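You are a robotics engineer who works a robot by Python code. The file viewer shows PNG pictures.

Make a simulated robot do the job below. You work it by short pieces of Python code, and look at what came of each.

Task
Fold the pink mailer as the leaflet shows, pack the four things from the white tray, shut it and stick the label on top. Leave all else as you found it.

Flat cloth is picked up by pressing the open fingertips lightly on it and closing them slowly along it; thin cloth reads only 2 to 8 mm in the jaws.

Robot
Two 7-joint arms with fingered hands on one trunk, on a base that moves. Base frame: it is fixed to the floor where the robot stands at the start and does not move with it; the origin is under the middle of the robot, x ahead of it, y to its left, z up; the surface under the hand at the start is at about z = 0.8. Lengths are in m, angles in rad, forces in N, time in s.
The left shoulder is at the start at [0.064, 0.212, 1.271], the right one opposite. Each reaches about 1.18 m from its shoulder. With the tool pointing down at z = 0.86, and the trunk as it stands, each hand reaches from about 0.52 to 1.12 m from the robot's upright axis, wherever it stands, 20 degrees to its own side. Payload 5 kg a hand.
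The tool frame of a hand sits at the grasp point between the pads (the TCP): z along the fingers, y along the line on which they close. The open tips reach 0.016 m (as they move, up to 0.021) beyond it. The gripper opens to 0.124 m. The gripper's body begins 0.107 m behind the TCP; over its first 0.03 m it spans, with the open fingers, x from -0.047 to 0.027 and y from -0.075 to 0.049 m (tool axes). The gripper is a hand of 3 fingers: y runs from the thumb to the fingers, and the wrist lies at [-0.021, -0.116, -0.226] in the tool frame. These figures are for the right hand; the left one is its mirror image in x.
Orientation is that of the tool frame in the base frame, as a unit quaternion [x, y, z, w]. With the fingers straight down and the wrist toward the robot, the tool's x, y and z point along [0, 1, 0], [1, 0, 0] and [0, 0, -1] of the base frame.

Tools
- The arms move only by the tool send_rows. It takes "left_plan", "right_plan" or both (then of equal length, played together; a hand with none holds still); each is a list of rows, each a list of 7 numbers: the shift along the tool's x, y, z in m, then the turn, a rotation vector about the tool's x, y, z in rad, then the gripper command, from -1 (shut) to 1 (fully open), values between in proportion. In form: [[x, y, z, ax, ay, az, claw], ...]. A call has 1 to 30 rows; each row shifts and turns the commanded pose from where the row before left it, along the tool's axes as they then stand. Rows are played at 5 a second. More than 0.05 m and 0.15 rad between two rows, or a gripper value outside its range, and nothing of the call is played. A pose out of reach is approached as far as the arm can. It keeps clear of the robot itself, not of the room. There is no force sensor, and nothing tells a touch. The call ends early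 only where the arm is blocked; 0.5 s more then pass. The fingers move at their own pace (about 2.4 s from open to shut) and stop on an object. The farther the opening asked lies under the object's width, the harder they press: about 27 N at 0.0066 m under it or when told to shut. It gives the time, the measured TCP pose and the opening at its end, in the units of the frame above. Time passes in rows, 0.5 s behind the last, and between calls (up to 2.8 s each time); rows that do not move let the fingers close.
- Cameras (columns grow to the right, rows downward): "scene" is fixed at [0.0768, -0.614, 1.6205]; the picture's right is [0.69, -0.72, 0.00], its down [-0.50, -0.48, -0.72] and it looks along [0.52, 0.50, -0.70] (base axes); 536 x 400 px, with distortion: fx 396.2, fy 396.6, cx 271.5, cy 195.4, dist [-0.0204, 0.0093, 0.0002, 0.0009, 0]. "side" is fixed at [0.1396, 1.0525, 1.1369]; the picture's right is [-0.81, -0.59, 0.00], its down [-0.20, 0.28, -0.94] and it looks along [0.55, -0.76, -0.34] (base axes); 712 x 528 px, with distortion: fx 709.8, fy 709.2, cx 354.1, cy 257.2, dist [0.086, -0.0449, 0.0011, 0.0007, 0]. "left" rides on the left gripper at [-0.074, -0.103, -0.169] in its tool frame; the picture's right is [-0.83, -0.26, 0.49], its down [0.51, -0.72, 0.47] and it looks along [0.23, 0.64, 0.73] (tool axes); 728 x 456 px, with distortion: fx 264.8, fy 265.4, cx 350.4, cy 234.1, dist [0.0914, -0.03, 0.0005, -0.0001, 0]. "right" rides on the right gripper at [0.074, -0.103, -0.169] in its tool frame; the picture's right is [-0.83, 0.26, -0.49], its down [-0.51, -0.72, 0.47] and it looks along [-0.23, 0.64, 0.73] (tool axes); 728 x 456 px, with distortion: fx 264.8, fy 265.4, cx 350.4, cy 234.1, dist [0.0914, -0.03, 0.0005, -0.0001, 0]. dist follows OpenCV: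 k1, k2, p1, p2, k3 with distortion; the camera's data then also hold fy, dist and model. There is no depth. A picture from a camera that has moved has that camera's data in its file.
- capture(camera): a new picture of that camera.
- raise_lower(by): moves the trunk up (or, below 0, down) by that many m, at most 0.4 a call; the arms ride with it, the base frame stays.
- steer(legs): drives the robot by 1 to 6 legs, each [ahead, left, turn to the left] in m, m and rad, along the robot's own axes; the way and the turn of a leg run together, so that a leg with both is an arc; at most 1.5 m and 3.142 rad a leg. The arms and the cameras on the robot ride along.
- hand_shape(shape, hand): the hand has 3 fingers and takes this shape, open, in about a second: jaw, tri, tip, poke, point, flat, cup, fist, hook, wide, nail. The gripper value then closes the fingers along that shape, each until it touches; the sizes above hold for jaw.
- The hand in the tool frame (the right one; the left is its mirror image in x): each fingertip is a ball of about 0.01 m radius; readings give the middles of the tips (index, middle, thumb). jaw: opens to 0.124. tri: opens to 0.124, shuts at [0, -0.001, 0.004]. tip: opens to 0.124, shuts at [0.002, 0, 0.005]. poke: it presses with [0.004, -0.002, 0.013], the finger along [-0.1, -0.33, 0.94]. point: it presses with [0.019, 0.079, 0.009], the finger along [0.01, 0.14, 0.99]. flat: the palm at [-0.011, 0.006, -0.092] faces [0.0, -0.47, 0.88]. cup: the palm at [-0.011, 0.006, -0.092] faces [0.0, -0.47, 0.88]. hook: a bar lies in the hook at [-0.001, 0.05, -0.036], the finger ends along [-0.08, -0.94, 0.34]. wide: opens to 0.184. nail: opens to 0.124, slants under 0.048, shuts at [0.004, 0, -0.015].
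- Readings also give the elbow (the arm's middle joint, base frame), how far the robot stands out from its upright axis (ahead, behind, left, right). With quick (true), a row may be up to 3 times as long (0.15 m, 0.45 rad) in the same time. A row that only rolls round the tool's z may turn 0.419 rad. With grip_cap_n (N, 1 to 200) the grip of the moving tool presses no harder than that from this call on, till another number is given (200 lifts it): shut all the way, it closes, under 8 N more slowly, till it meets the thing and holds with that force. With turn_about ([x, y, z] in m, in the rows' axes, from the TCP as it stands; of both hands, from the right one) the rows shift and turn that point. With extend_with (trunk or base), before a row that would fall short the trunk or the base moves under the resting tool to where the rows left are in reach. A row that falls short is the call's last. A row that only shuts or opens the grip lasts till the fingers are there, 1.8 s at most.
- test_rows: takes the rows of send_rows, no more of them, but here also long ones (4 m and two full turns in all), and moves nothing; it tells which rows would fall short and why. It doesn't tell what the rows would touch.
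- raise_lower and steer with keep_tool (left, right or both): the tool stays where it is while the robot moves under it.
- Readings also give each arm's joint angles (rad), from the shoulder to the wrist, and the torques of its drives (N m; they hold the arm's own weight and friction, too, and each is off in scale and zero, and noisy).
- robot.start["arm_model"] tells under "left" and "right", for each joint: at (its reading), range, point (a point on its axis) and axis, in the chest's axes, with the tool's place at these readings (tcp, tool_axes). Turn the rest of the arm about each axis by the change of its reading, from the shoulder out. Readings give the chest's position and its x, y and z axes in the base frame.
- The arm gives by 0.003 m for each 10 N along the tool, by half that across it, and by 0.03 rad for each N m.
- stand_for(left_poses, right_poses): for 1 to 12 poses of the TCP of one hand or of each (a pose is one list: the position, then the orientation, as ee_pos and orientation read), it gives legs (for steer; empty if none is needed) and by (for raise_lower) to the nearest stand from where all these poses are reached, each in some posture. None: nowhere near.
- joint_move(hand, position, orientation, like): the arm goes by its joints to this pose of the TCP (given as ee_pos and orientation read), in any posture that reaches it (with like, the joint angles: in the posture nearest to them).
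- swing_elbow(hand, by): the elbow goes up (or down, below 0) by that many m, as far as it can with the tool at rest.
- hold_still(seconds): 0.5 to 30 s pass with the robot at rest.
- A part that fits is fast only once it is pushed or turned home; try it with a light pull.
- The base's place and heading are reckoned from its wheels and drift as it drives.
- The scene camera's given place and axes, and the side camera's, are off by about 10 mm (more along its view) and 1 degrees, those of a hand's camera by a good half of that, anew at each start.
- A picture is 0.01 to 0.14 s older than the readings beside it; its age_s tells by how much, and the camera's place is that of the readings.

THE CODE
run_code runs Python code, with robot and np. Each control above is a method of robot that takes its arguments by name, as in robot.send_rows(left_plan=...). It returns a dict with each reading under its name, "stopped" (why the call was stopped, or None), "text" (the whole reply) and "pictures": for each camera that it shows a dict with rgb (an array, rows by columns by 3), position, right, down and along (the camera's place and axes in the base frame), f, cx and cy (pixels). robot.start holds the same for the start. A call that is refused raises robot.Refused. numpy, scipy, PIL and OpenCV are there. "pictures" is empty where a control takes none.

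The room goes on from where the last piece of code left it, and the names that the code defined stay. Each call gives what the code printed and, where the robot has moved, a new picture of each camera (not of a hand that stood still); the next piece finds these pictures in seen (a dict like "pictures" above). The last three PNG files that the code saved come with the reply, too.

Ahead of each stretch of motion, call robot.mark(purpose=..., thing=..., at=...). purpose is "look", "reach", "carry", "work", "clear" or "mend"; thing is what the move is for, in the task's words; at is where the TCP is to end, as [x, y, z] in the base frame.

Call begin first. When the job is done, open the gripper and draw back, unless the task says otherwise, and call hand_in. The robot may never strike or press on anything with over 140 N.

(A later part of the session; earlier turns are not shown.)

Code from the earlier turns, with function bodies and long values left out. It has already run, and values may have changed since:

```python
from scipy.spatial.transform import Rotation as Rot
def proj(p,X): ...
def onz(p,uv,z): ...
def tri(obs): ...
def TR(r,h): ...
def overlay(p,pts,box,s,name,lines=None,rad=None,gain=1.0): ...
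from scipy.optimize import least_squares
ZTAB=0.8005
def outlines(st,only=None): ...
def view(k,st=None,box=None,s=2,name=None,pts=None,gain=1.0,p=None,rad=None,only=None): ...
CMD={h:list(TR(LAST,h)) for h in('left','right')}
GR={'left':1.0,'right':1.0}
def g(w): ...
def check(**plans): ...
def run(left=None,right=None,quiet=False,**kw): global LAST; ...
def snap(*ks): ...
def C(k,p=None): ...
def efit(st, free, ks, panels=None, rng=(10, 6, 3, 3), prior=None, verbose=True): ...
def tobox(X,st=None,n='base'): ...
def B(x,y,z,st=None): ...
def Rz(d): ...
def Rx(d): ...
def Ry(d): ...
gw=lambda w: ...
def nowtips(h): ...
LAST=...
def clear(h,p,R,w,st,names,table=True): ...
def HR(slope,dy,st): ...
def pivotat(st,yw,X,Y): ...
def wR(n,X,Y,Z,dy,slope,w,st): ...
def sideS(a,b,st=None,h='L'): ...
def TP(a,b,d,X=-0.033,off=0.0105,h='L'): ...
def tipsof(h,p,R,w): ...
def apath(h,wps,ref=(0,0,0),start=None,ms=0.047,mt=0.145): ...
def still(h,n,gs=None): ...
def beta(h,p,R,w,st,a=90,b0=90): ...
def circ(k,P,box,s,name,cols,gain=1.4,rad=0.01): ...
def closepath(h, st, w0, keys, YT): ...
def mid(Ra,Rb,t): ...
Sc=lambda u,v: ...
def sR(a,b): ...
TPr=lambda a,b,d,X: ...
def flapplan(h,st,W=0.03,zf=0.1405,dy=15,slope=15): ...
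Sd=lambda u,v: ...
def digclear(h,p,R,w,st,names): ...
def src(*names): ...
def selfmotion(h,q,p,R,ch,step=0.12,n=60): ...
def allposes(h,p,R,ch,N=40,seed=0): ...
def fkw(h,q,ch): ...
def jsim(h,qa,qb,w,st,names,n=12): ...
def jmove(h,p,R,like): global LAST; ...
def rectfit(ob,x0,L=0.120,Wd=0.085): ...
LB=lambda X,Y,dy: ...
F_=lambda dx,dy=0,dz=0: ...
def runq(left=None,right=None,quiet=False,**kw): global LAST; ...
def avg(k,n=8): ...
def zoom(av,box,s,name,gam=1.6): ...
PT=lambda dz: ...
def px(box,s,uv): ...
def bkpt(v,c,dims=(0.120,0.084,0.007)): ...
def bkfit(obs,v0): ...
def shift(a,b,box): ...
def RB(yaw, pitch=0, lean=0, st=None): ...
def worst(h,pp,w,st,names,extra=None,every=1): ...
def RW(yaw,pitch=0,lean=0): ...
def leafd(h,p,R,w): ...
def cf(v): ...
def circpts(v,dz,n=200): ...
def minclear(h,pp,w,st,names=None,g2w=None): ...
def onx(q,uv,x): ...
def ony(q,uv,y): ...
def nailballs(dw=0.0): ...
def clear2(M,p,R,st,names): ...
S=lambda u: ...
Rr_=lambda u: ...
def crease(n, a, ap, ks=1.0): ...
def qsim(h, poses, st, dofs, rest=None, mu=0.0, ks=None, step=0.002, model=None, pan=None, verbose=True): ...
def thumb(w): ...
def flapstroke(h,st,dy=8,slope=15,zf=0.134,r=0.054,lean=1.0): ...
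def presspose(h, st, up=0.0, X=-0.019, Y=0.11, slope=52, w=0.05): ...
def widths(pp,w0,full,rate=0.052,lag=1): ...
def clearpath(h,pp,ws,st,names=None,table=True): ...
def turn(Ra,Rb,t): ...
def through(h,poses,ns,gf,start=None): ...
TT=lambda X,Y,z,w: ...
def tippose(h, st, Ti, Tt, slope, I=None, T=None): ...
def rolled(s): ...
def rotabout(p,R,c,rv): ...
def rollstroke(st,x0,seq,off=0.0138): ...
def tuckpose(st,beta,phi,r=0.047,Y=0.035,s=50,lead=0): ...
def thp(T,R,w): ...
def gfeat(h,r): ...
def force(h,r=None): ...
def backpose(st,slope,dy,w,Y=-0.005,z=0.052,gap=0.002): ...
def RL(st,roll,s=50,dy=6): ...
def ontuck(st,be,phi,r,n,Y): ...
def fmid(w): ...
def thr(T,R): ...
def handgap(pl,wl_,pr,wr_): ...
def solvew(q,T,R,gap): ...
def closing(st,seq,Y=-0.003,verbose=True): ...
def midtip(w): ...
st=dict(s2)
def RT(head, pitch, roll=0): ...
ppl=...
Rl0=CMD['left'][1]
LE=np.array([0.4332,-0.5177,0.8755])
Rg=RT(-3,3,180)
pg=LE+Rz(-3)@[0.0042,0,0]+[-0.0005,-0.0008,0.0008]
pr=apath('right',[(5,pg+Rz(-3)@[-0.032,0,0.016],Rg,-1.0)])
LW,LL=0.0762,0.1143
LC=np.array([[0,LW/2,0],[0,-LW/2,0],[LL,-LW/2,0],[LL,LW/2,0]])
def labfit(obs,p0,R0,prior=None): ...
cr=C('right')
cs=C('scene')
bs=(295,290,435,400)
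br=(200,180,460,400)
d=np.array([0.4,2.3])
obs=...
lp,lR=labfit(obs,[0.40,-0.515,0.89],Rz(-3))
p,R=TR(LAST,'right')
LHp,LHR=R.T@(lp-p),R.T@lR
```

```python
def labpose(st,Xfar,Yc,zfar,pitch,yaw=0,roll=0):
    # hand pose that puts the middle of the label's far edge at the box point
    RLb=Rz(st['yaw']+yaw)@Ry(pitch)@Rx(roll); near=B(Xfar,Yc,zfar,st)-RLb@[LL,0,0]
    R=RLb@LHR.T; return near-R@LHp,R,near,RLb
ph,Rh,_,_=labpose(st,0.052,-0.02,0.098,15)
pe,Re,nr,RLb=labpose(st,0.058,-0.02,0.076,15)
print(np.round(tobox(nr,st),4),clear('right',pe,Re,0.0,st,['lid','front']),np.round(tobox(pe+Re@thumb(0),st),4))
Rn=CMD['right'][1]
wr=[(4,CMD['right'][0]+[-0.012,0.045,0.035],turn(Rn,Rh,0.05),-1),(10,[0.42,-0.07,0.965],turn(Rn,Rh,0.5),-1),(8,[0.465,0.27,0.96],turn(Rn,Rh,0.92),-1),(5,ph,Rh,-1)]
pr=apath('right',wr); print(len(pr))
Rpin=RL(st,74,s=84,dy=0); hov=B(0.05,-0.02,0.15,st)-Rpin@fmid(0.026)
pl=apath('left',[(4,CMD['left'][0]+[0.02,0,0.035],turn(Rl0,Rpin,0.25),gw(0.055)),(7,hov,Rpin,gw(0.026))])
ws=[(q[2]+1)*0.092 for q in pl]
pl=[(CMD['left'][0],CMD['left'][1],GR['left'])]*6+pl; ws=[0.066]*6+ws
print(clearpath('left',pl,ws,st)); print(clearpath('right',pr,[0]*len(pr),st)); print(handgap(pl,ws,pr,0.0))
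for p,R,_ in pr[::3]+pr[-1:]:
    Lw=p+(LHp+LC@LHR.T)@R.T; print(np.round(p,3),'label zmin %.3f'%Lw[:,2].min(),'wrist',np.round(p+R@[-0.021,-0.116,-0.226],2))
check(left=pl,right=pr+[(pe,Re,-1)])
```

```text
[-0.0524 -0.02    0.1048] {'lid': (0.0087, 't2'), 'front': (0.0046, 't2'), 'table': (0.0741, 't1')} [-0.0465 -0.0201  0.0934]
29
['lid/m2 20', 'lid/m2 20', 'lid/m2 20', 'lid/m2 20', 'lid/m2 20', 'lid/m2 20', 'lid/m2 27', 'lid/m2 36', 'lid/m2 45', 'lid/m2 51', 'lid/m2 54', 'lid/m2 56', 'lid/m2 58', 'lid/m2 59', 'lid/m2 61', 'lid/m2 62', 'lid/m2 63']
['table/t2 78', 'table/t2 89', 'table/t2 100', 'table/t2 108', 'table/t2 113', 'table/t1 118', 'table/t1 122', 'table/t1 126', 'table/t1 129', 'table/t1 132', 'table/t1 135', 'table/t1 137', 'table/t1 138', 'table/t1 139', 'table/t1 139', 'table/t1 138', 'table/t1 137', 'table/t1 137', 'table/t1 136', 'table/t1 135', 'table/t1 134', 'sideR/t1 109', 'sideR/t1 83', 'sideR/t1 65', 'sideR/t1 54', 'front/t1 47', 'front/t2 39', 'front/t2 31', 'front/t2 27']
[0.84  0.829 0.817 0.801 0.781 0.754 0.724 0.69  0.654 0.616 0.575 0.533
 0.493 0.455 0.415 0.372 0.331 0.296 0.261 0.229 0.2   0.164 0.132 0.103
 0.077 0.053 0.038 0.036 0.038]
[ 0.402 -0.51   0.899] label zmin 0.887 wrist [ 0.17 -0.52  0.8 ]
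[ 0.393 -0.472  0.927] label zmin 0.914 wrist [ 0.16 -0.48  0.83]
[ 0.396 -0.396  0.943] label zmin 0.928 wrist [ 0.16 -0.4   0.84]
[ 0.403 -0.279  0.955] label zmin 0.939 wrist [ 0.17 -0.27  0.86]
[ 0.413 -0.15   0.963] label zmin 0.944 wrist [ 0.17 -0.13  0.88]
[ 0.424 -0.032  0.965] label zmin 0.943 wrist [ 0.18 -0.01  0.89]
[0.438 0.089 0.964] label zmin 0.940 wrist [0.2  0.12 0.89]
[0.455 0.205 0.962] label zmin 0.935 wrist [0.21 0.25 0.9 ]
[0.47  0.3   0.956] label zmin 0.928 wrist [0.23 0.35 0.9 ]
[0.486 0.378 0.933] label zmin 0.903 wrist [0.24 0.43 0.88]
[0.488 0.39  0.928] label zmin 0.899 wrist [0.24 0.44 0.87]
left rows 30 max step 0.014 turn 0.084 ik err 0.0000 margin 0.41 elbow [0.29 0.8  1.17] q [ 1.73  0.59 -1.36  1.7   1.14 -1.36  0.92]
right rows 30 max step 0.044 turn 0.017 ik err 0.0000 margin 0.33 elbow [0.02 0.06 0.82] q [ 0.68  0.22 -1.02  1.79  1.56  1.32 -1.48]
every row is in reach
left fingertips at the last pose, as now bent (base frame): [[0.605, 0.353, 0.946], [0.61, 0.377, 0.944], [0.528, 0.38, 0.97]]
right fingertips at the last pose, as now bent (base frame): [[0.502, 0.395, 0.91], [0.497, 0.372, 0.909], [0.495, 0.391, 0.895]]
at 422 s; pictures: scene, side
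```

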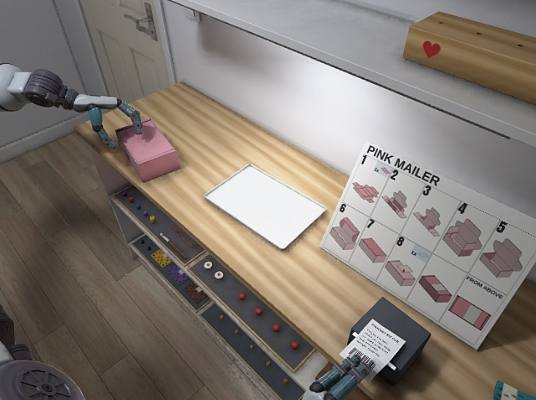

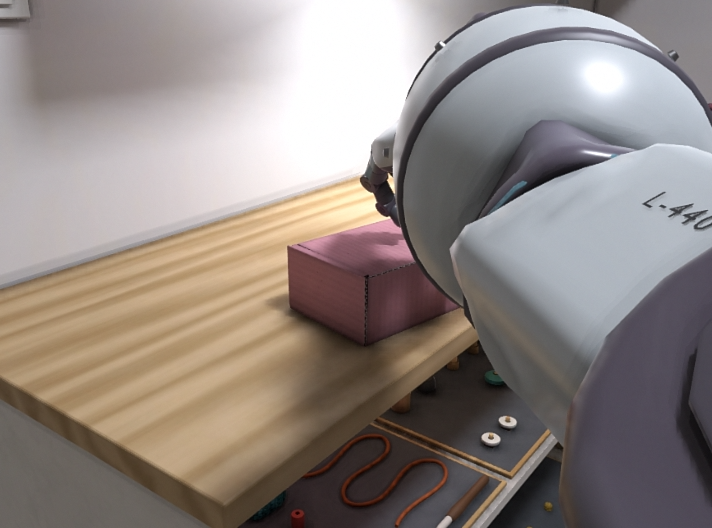

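```python
ph,Rh,_,_=labpose(st,0.054,-0.02,0.103,14)
wr=[(4,CMD['right'][0]+[-0.012,0.045,0.035],turn(Rn,Rh,0.05),-1),(10,[0.42,-0.07,0.965],turn(Rn,Rh,0.5),-1),(8,[0.465,0.27,0.958],turn(Rn,Rh,0.92),-1),(5,ph,Rh,-1)]
pr=apath('right',wr)
hov=B(0.05,-0.02,0.158,st)-Rpin@fmid(0.026)
pl=apath('left',[(4,CMD['left'][0]+[0.02,0,0.035],turn(Rl0,Rpin,0.25),gw(0.055)),(7,hov,Rpin,gw(0.026))])
pl=[(CMD['left'][0],CMD['left'][1],GR['left'])]*6+pl
robot.mark(purpose='carry',thing='label',at=list(map(float,pe)))
r=run(left=pl,right=pr)
snap()
p,R=TR(r,'right'); Lw=p+(LHp+LC@LHR.T)@R.T
def vlab(k,Lw,box,s,name,st=None,gain=1.0):
    q=C(k); return overlay(q,None,box,s,name,[np.r_[Lw,Lw[:1]]]+(outlines(st,['lid','front']) if st else []),gain=gain)
vlab('left',Lw,(0,0,728,456),2,'a.png',st); vlab('side',Lw,(240,120,600,380),4,'b.png',st); vlab('right',Lw,(0,150,520,456),2.5,'c.png',st,1.4)
```

```text
t 428.4 chest [-0.1348, 0.3479, 1.2782]
left wide pos [0.5691 0.3729 0.9695] ypr [-17.6 -25.8  36.1] dev mm [0.2 1.8 0.3] deg [-0.08  0.2  -0.21] w 0.0269
   tips [[-0.0078, 0.0226, 0.0044], [0.0157, 0.0218, 0.0044], [-0.0001, -0.024, 0.0035]] world [[0.5875, 0.3602, 0.9598], [0.5913, 0.3833, 0.9576], [0.5456, 0.3778, 0.9729]]
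   q [1.634, 0.565, -1.192, 1.698, 1.079, -1.464, 0.86] tau [42.13, 7.92, 17.47, 4.52, -0.15, 1.06, 0.05] elbow [0.2865, 0.7851, 1.1346]
right jaw pos [0.4909 0.3897 0.9314] ypr [28.3 75.   9.8] dev mm [ 1.2 -0.3  0. ] deg [-0.09 -0.12 -0.37] w 0.0
   tips [[0.0079, 0.0041, 0.005], [-0.0154, 0.0064, 0.0049], [-0.0002, -0.009, 0.0025]] world [[0.4984, 0.3954, 0.9352], [0.493, 0.3727, 0.9342], [0.4914, 0.3907, 0.9221]]
   q [1.018, 0.342, -1.403, 1.827, 1.812, 1.681, -1.485] tau [25.93, -6.15, 6.99, 12.16, -1.57, 0.25, -0.32] elbow [0.1441, 0.0052, 0.8904]
at 428 s; pictures: scene, right, left, side, a.png, b.png, c.png
```

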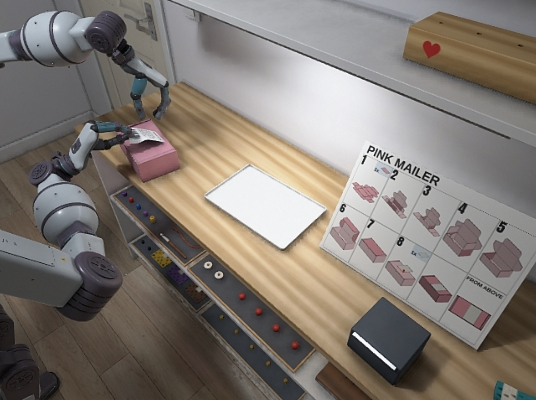

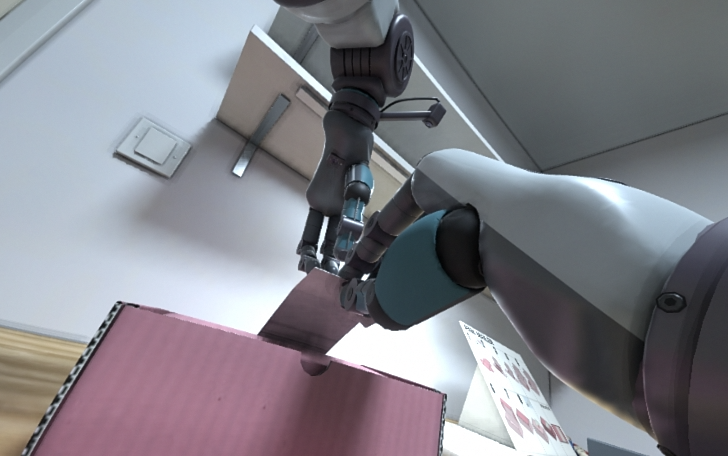

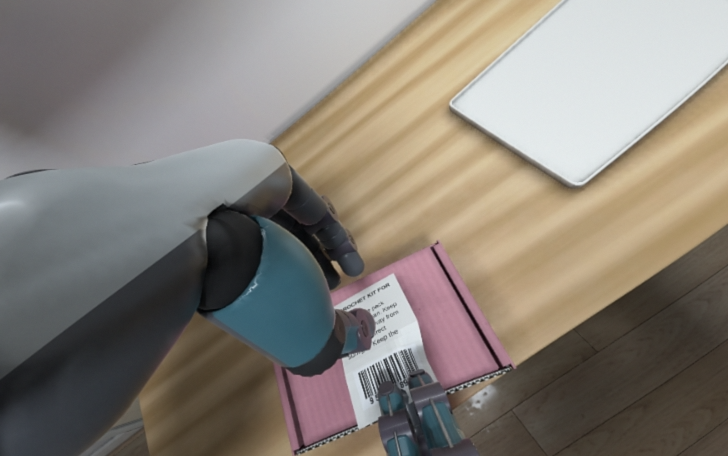

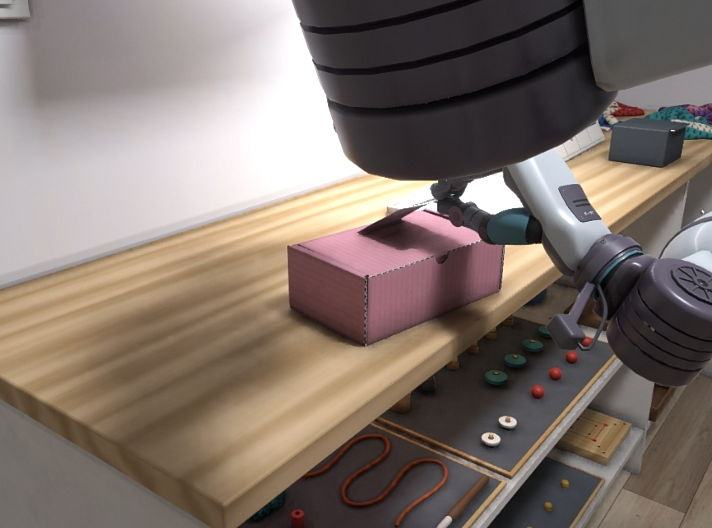

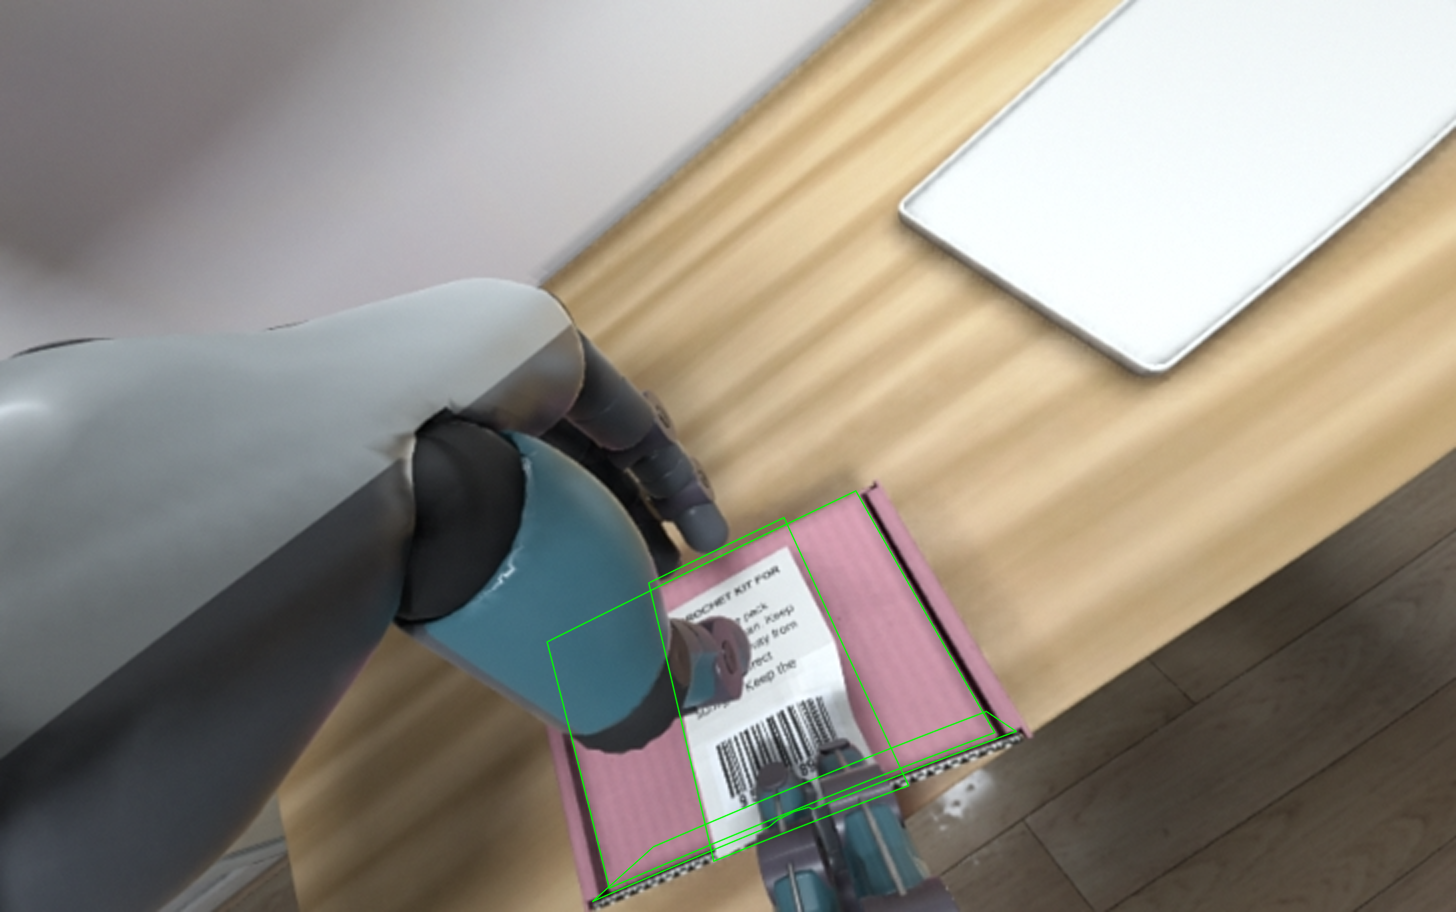

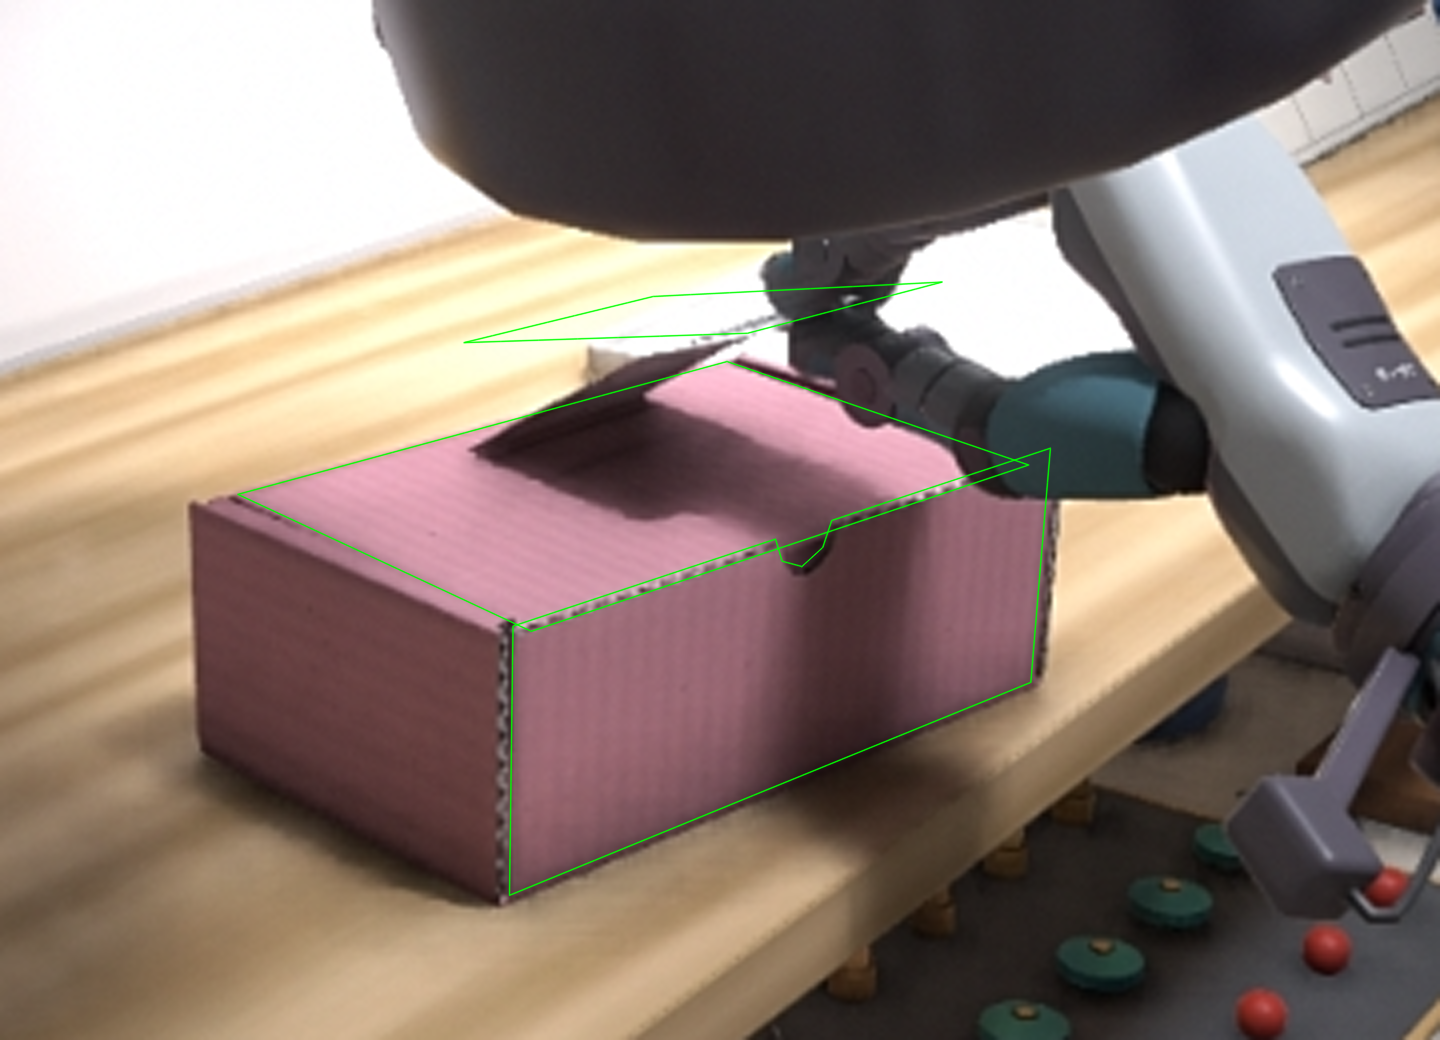

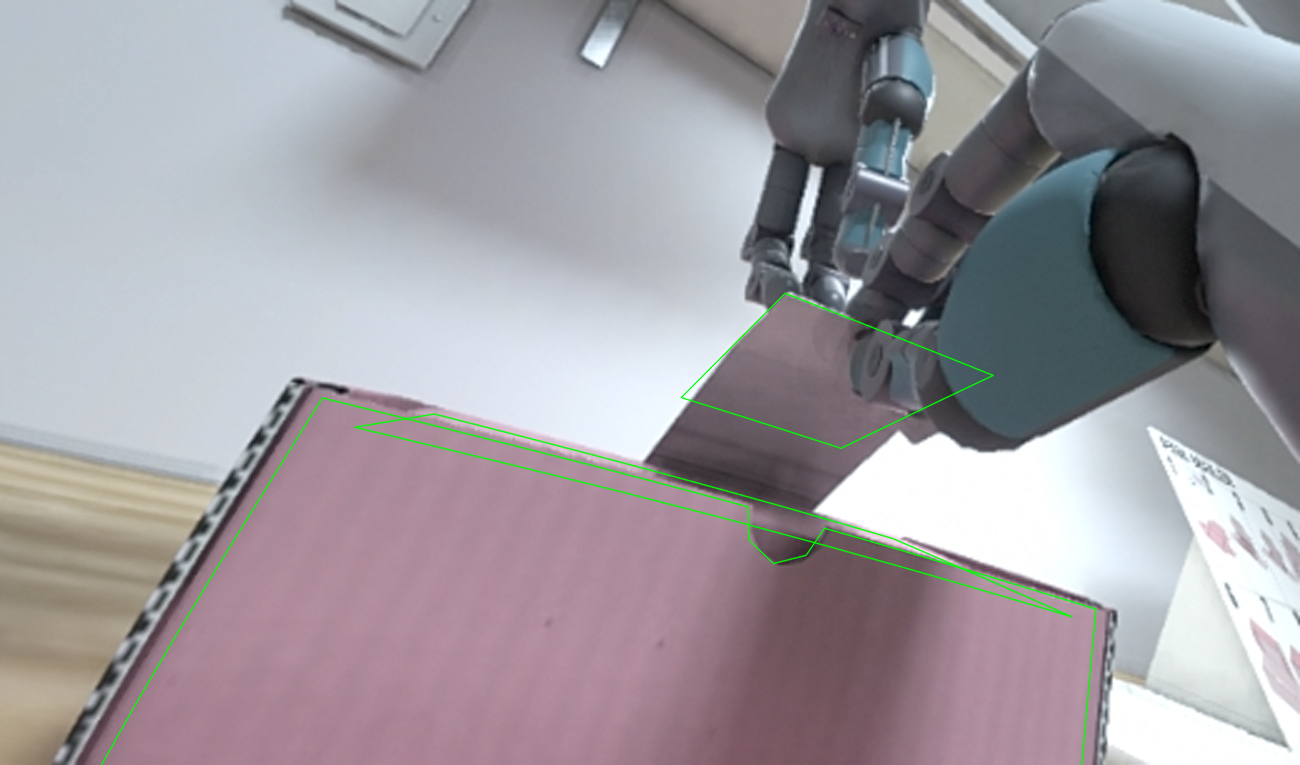

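```python
al=avg('left',6); asd=avg('side',6); ar=avg('right',4)
zoom(al,(320,250,470,440),6,'a.png',1.0); zoom(asd,(345,185,465,260),11,'b.png',1.5); zoom(ar,(240,255,390,375),8,'c.png',1.7)
print(nowtips('right'))
```

```text
[[0.498 0.396 0.935]
 [0.492 0.373 0.933]
 [0.491 0.392 0.921]]
at 428 s; pictures: scene, side, a.png, b.png, c.png
```

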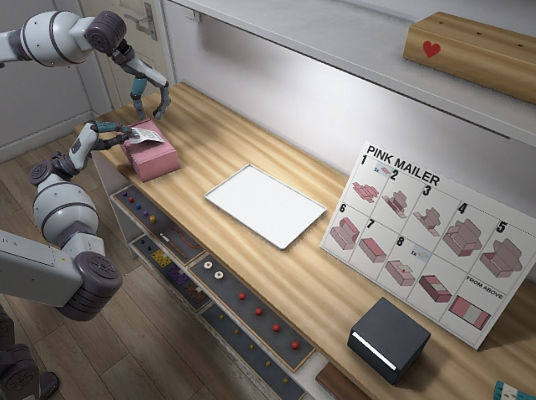

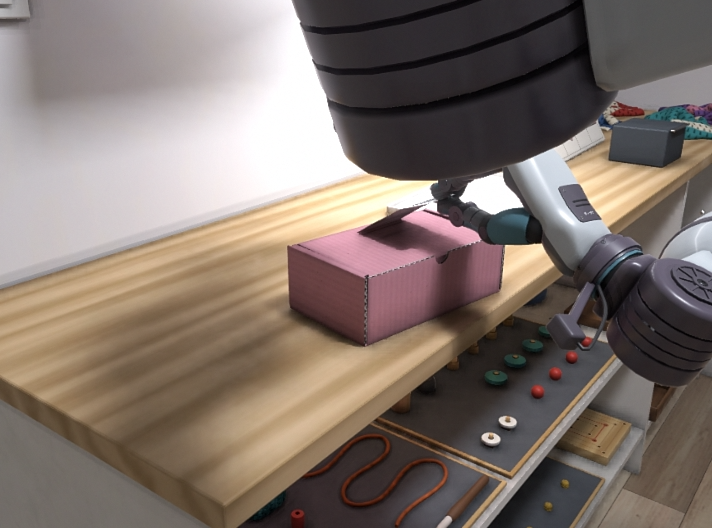

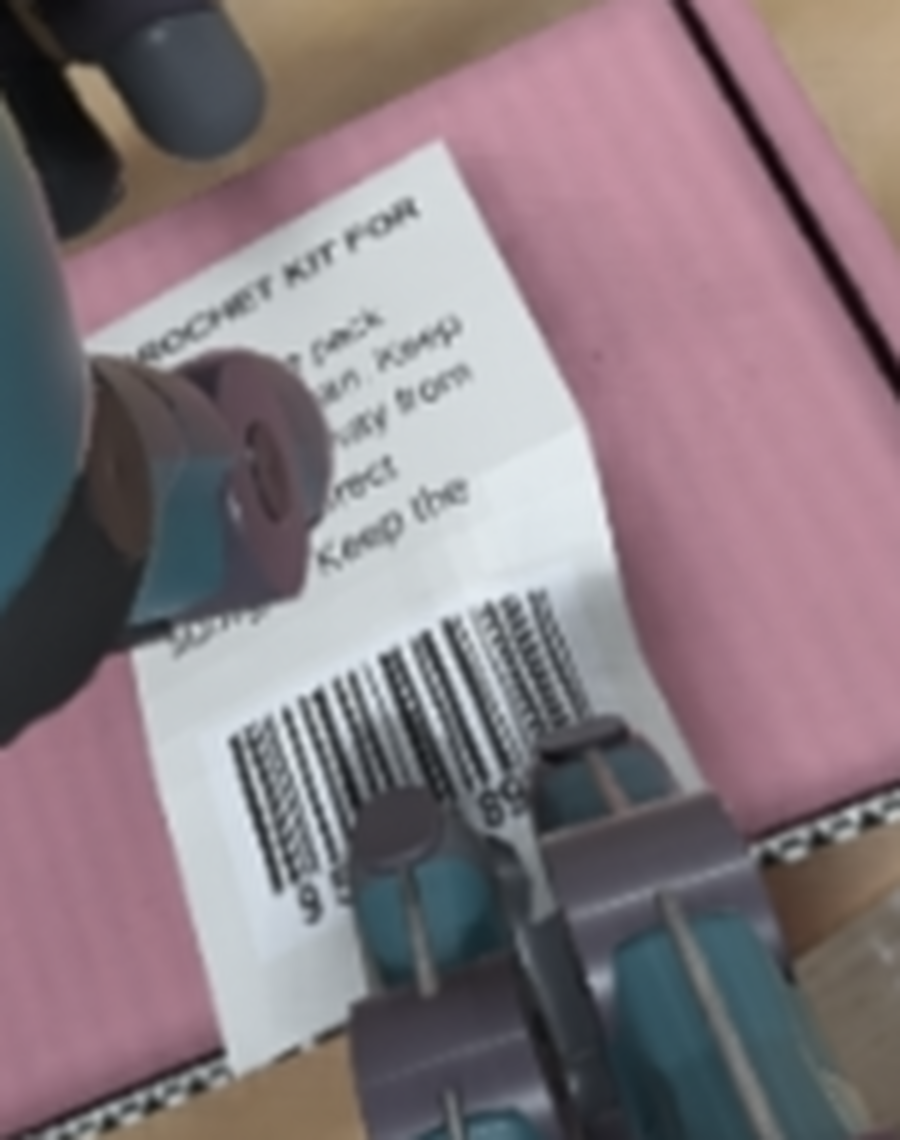

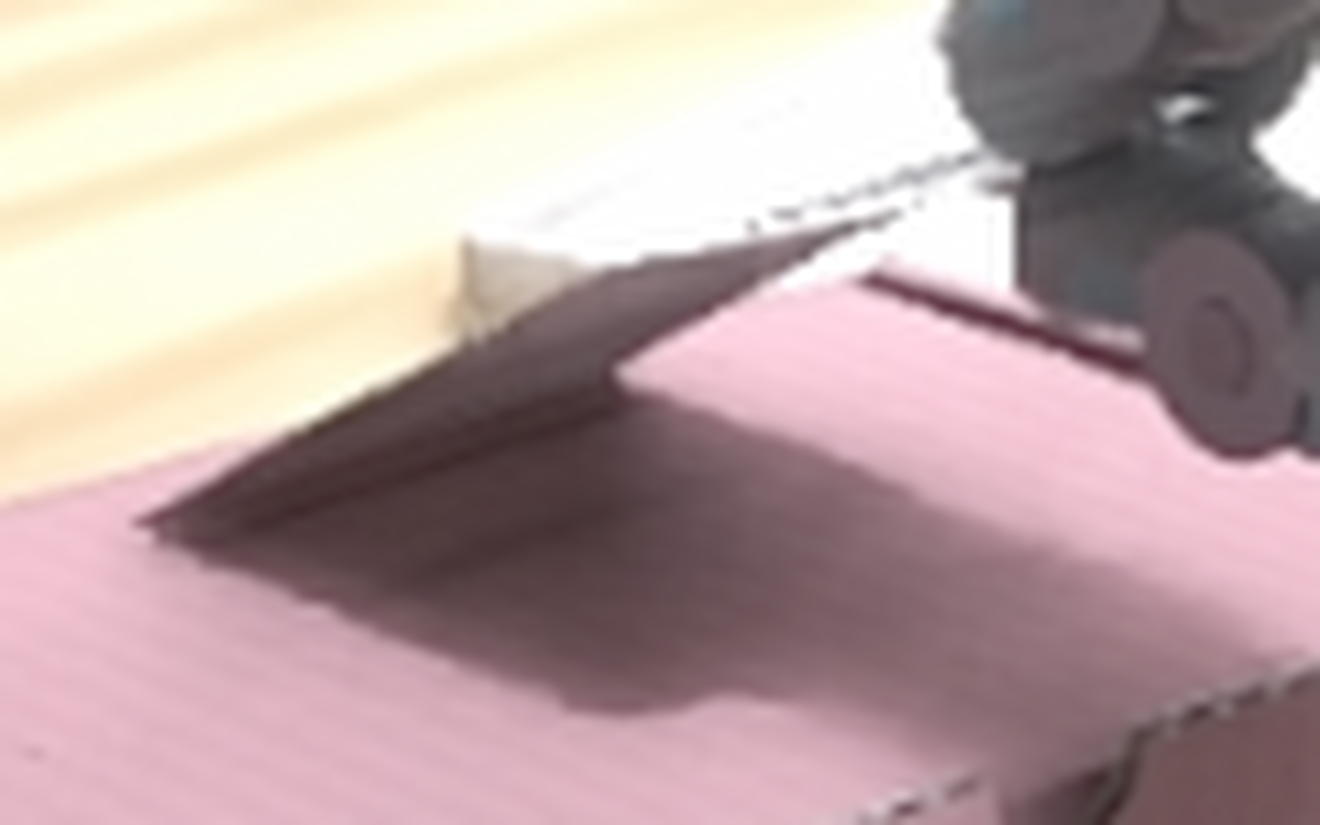

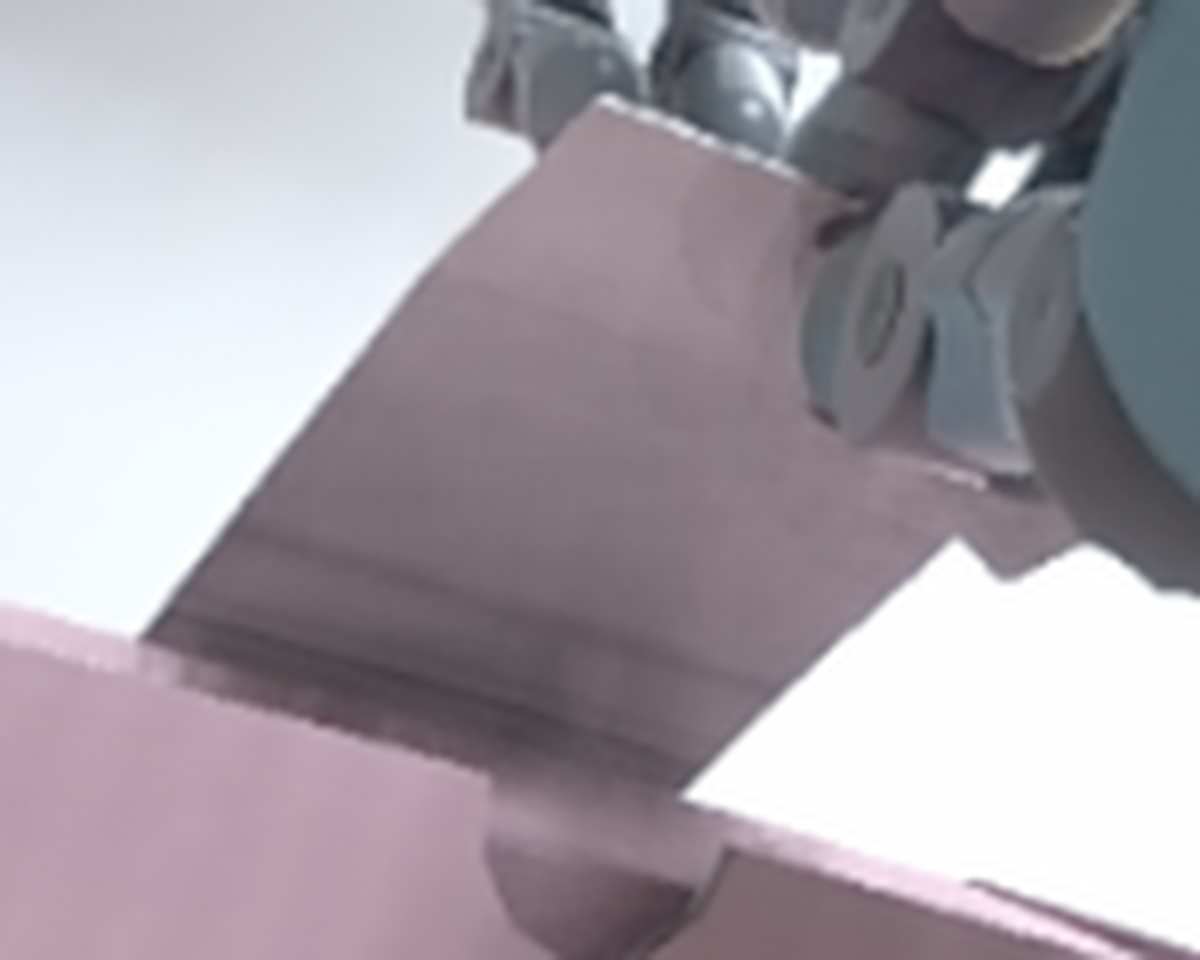

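```python
s2=efit(st,['x','y','yaw'],['side','right','left','scene'],rng=(5,3,3))
s3=efit(st,['x','y','yaw'],['left'],rng=(5,3,3))
cl,csd,cr,cs=C('left'),C('side'),C('right'),C('scene'); bl=(320,250,470,440); bsd=(345,185,465,260); br=(240,255,390,375)
for nm,ob in (('FR',[(cl,px(bl,6,(442,138))),(csd,px(bsd,11,(612,372)))]),('FL',[(cr,px(br,8,(142,640))),(csd,px(bsd,11,(135,520)))]),('NL',[(cr,px(br,8,(603,95))),(cl,px(bl,6,(233,1075)))]),('ML',[(cr,px(br,8,(440,260))),(csd,px(bsd,11,(600,270)))])):
    X,e=tri(ob); print(nm,np.round(tobox(X,s2),4),np.round(e,1))
zl=ZTAB+0.0765
for nm,u in (('FR',(442,138)),('far edge',(90,340)),('lid back edge',(590,5)),('lid back edge',(100,250))):
    print(nm,np.round(tobox(onz(cl,px(bl,6,u),zl)[0],s2),4),np.round(tobox(onz(cl,px(bl,6,u),zl)[0],s3),4))
for nm,u in (('FL',(135,520)),('FR',(612,372)),('shadow FL',(150,540))): print('side',nm,np.round(tobox(onz(csd,px(bsd,11,u),zl)[0],s2),4))
view('left',s2,box=(260,220,540,456),s=4,name='a.png',only=['lid','front','spineR','spineL','back'])
```

```text
{'x': 0.544, 'y': 0.3998, 'yaw': -12.8732} n 713 med 1.04 {'si:base': 30, 'si:front': 29, 'si:back': 22, 'si:lid': 23, 'si:sideL': 1, 'si:spineL': 2, 'si:innerL': 1, 'si:sideR': 15, 'si:spineR': 11, 'si:innerR': 2, 'ri:front': 6, 'ri:back': 22, 'ri:lid': 35, 'ri:dustL': 2, 'ri:sideL': 13, 'ri:spineL': 29, 'ri:innerL': 3, 'ri:dustR': 8, 'ri:sideR': 26, 'ri:spineR': 40, 'ri:innerR': 19, 'le:front': 20, 'le:back': 20, 'le:lid': 24, 'le:efL': 1, 'le:sideL': 14, 'le:spineL': 12, 'le:efR': 1, 'le:sideR': 19, 'le:spineR': 20, 'sc:base': 24, 'sc:front': 35, 'sc:back': 26, 'sc:lid': 29, 'sc:tuck': 28, 'sc:ebL': 10, 'sc:efL': 12, 'sc:dustL': 8, 'sc:sideL': 26, 'sc:spineL': 22, 'sc:innerL': 17, 'sc:ebR': 2, 'sc:sideR': 2, 'sc:spineR': 1, 'sc:innerR':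 1}
{'x': 0.5435, 'y': 0.3996, 'yaw': -12.7378} n 127 med 0.6 {'le:front': 20, 'le:back': 20, 'le:lid': 23, 'le:sideL': 13, 'le:spineL': 12, 'le:sideR': 19, 'le:spineR': 20}
FR [ 0.0505 -0.0509  0.0736] [1.2 1. ]
FL [0.0465 0.024  0.0749] [1.1 0.8]
NL [-0.0539  0.0167  0.1305] [0.7 0.7]
ML [-0.018   0.0198  0.1165] [2.  1.5]
FR [ 0.049  -0.0519  0.0757] [ 0.0494 -0.0517  0.0758]
far edge [0.0435 0.0215 0.0757] [0.0441 0.0216 0.0758]
lid back edge [ 0.0591 -0.0852  0.0757] [ 0.0594 -0.0851  0.0758]
lid back edge [0.0575 0.014  0.0757] [0.058  0.0141 0.0758]
side FL [0.0428 0.0277 0.0757]
side FR [ 0.0472 -0.046   0.0757]
side shadow FL [0.0369 0.0308 0.0757]
at 428 s; pictures: a.png
```

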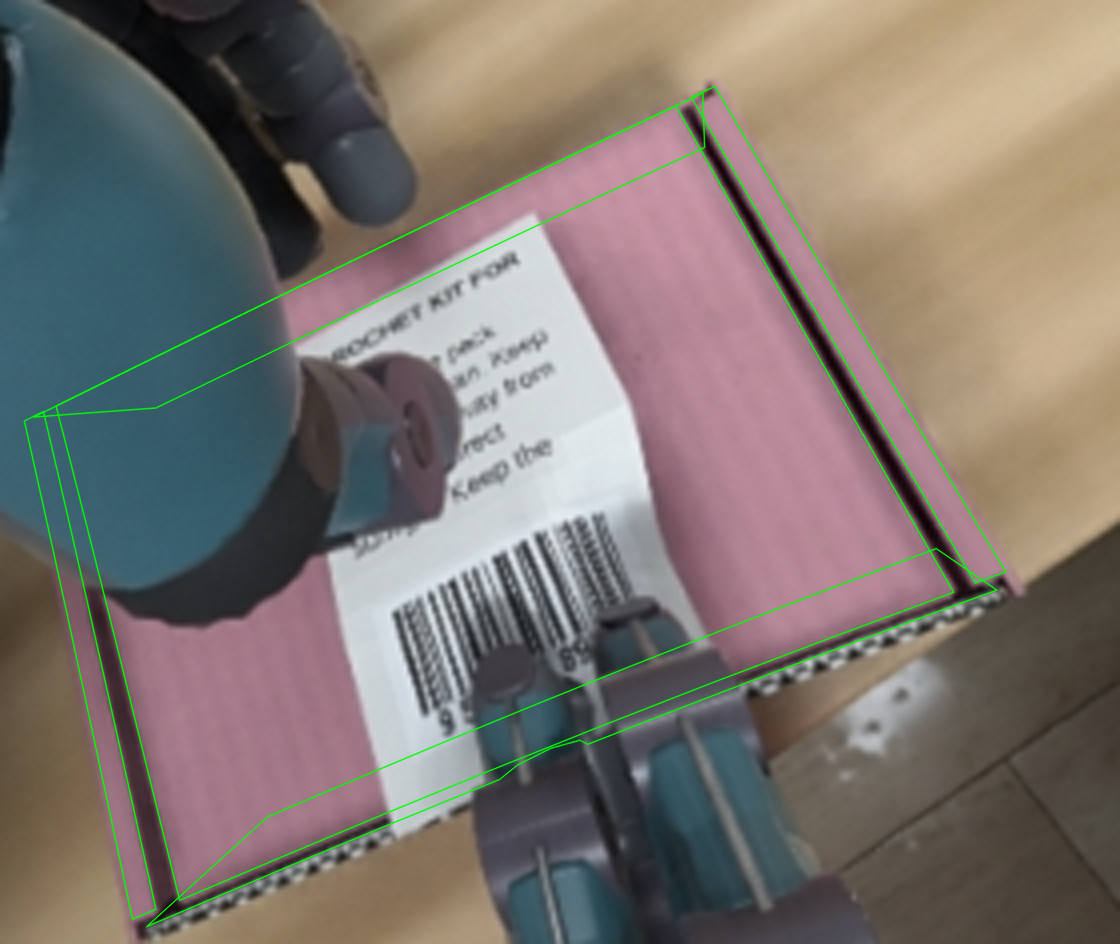

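```python
st=dict(s2); ST=dict(st)
F0=B(0.0468,-0.014,0.0755,st); Rbx=Rz(st['yaw'])
def labmove(F0,F1,dyaw,dpitch,base=None):
    p,R=base or CMD['right']; Q=Rz(dyaw)@Rbx@Ry(dpitch)@Rbx.T
    return F1+Q@(p-F0),Q@R
a1=labmove(F0,B(0.0485,-0.0145,0.081,st),-0.8,-3.5); a2=labmove(F0,B(0.0555,-0.018,0.0805,st),-3.5,-7)
print(np.round(tobox(a2[0],st),4),clear('right',*a2,0,st,['lid','front']))
robot.mark(purpose='carry',thing='label',at=list(map(float,pe)))
pr=apath('right',[(2,*a1,-1),(3,*a2,-1)])
r=run(right=pr)
al=avg('left',4); asd=avg('side',4); ar=avg('right',4)
zoom(al,(320,250,470,440),6,'a.png',1.0); zoom(asd,(345,185,465,260),11,'b.png',1.5); zoom(ar,(240,255,390,375),8,'c.png',1.7)
```

```text
[-0.0484 -0.0193  0.1228] {'lid': (0.0223, 't1'), 'front': (0.0182, 't1'), 'table': (0.0827, 't0')}
t 429.9 chest [-0.1346, 0.3479, 1.2784]
left wide pos [0.5694 0.373  0.9693] ypr [-17.6 -25.8  36.1] dev mm [0.5 1.9 0.1] deg [-0.08  0.2  -0.21] w 0.0269
   tips [[-0.0078, 0.0226, 0.0044], [0.0157, 0.0218, 0.0044], [-0.0001, -0.024, 0.0035]] world [[0.5878, 0.3603, 0.9596], [0.5916, 0.3834, 0.9574], [0.5459, 0.3779, 0.9727]]
   q [1.634, 0.565, -1.192, 1.698, 1.079, -1.463, 0.86] tau [41.77, 7.48, 16.94, 5.23, -0.1, 1.1, -0.06] elbow [0.2865, 0.7851, 1.1346]
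right jaw pos [0.4928 0.391  0.9241] ypr [25.9 80.3  5.1] dev mm [ 0.2 -0.7  0. ] deg [-0.09 -0.11 -0.04] w 0.0
   tips [[0.009, 0.0051, 0.0045], [-0.0154, 0.0064, 0.0049], [-0.0011, -0.0102, 0.0028]] world [[0.5001, 0.3974, 0.9298], [0.4936, 0.374, 0.9276], [0.4944, 0.391, 0.9136]]
   q [0.969, 0.291, -1.365, 1.71, 1.648, 1.686, -1.445] tau [24.72, -8.4, 6.34, 12.3, -1.65, 0.42, -0.39] elbow [0.1317, 0.0313, 0.8719]
at 430 s; pictures: scene, right, side, a.png, b.png, c.png
```

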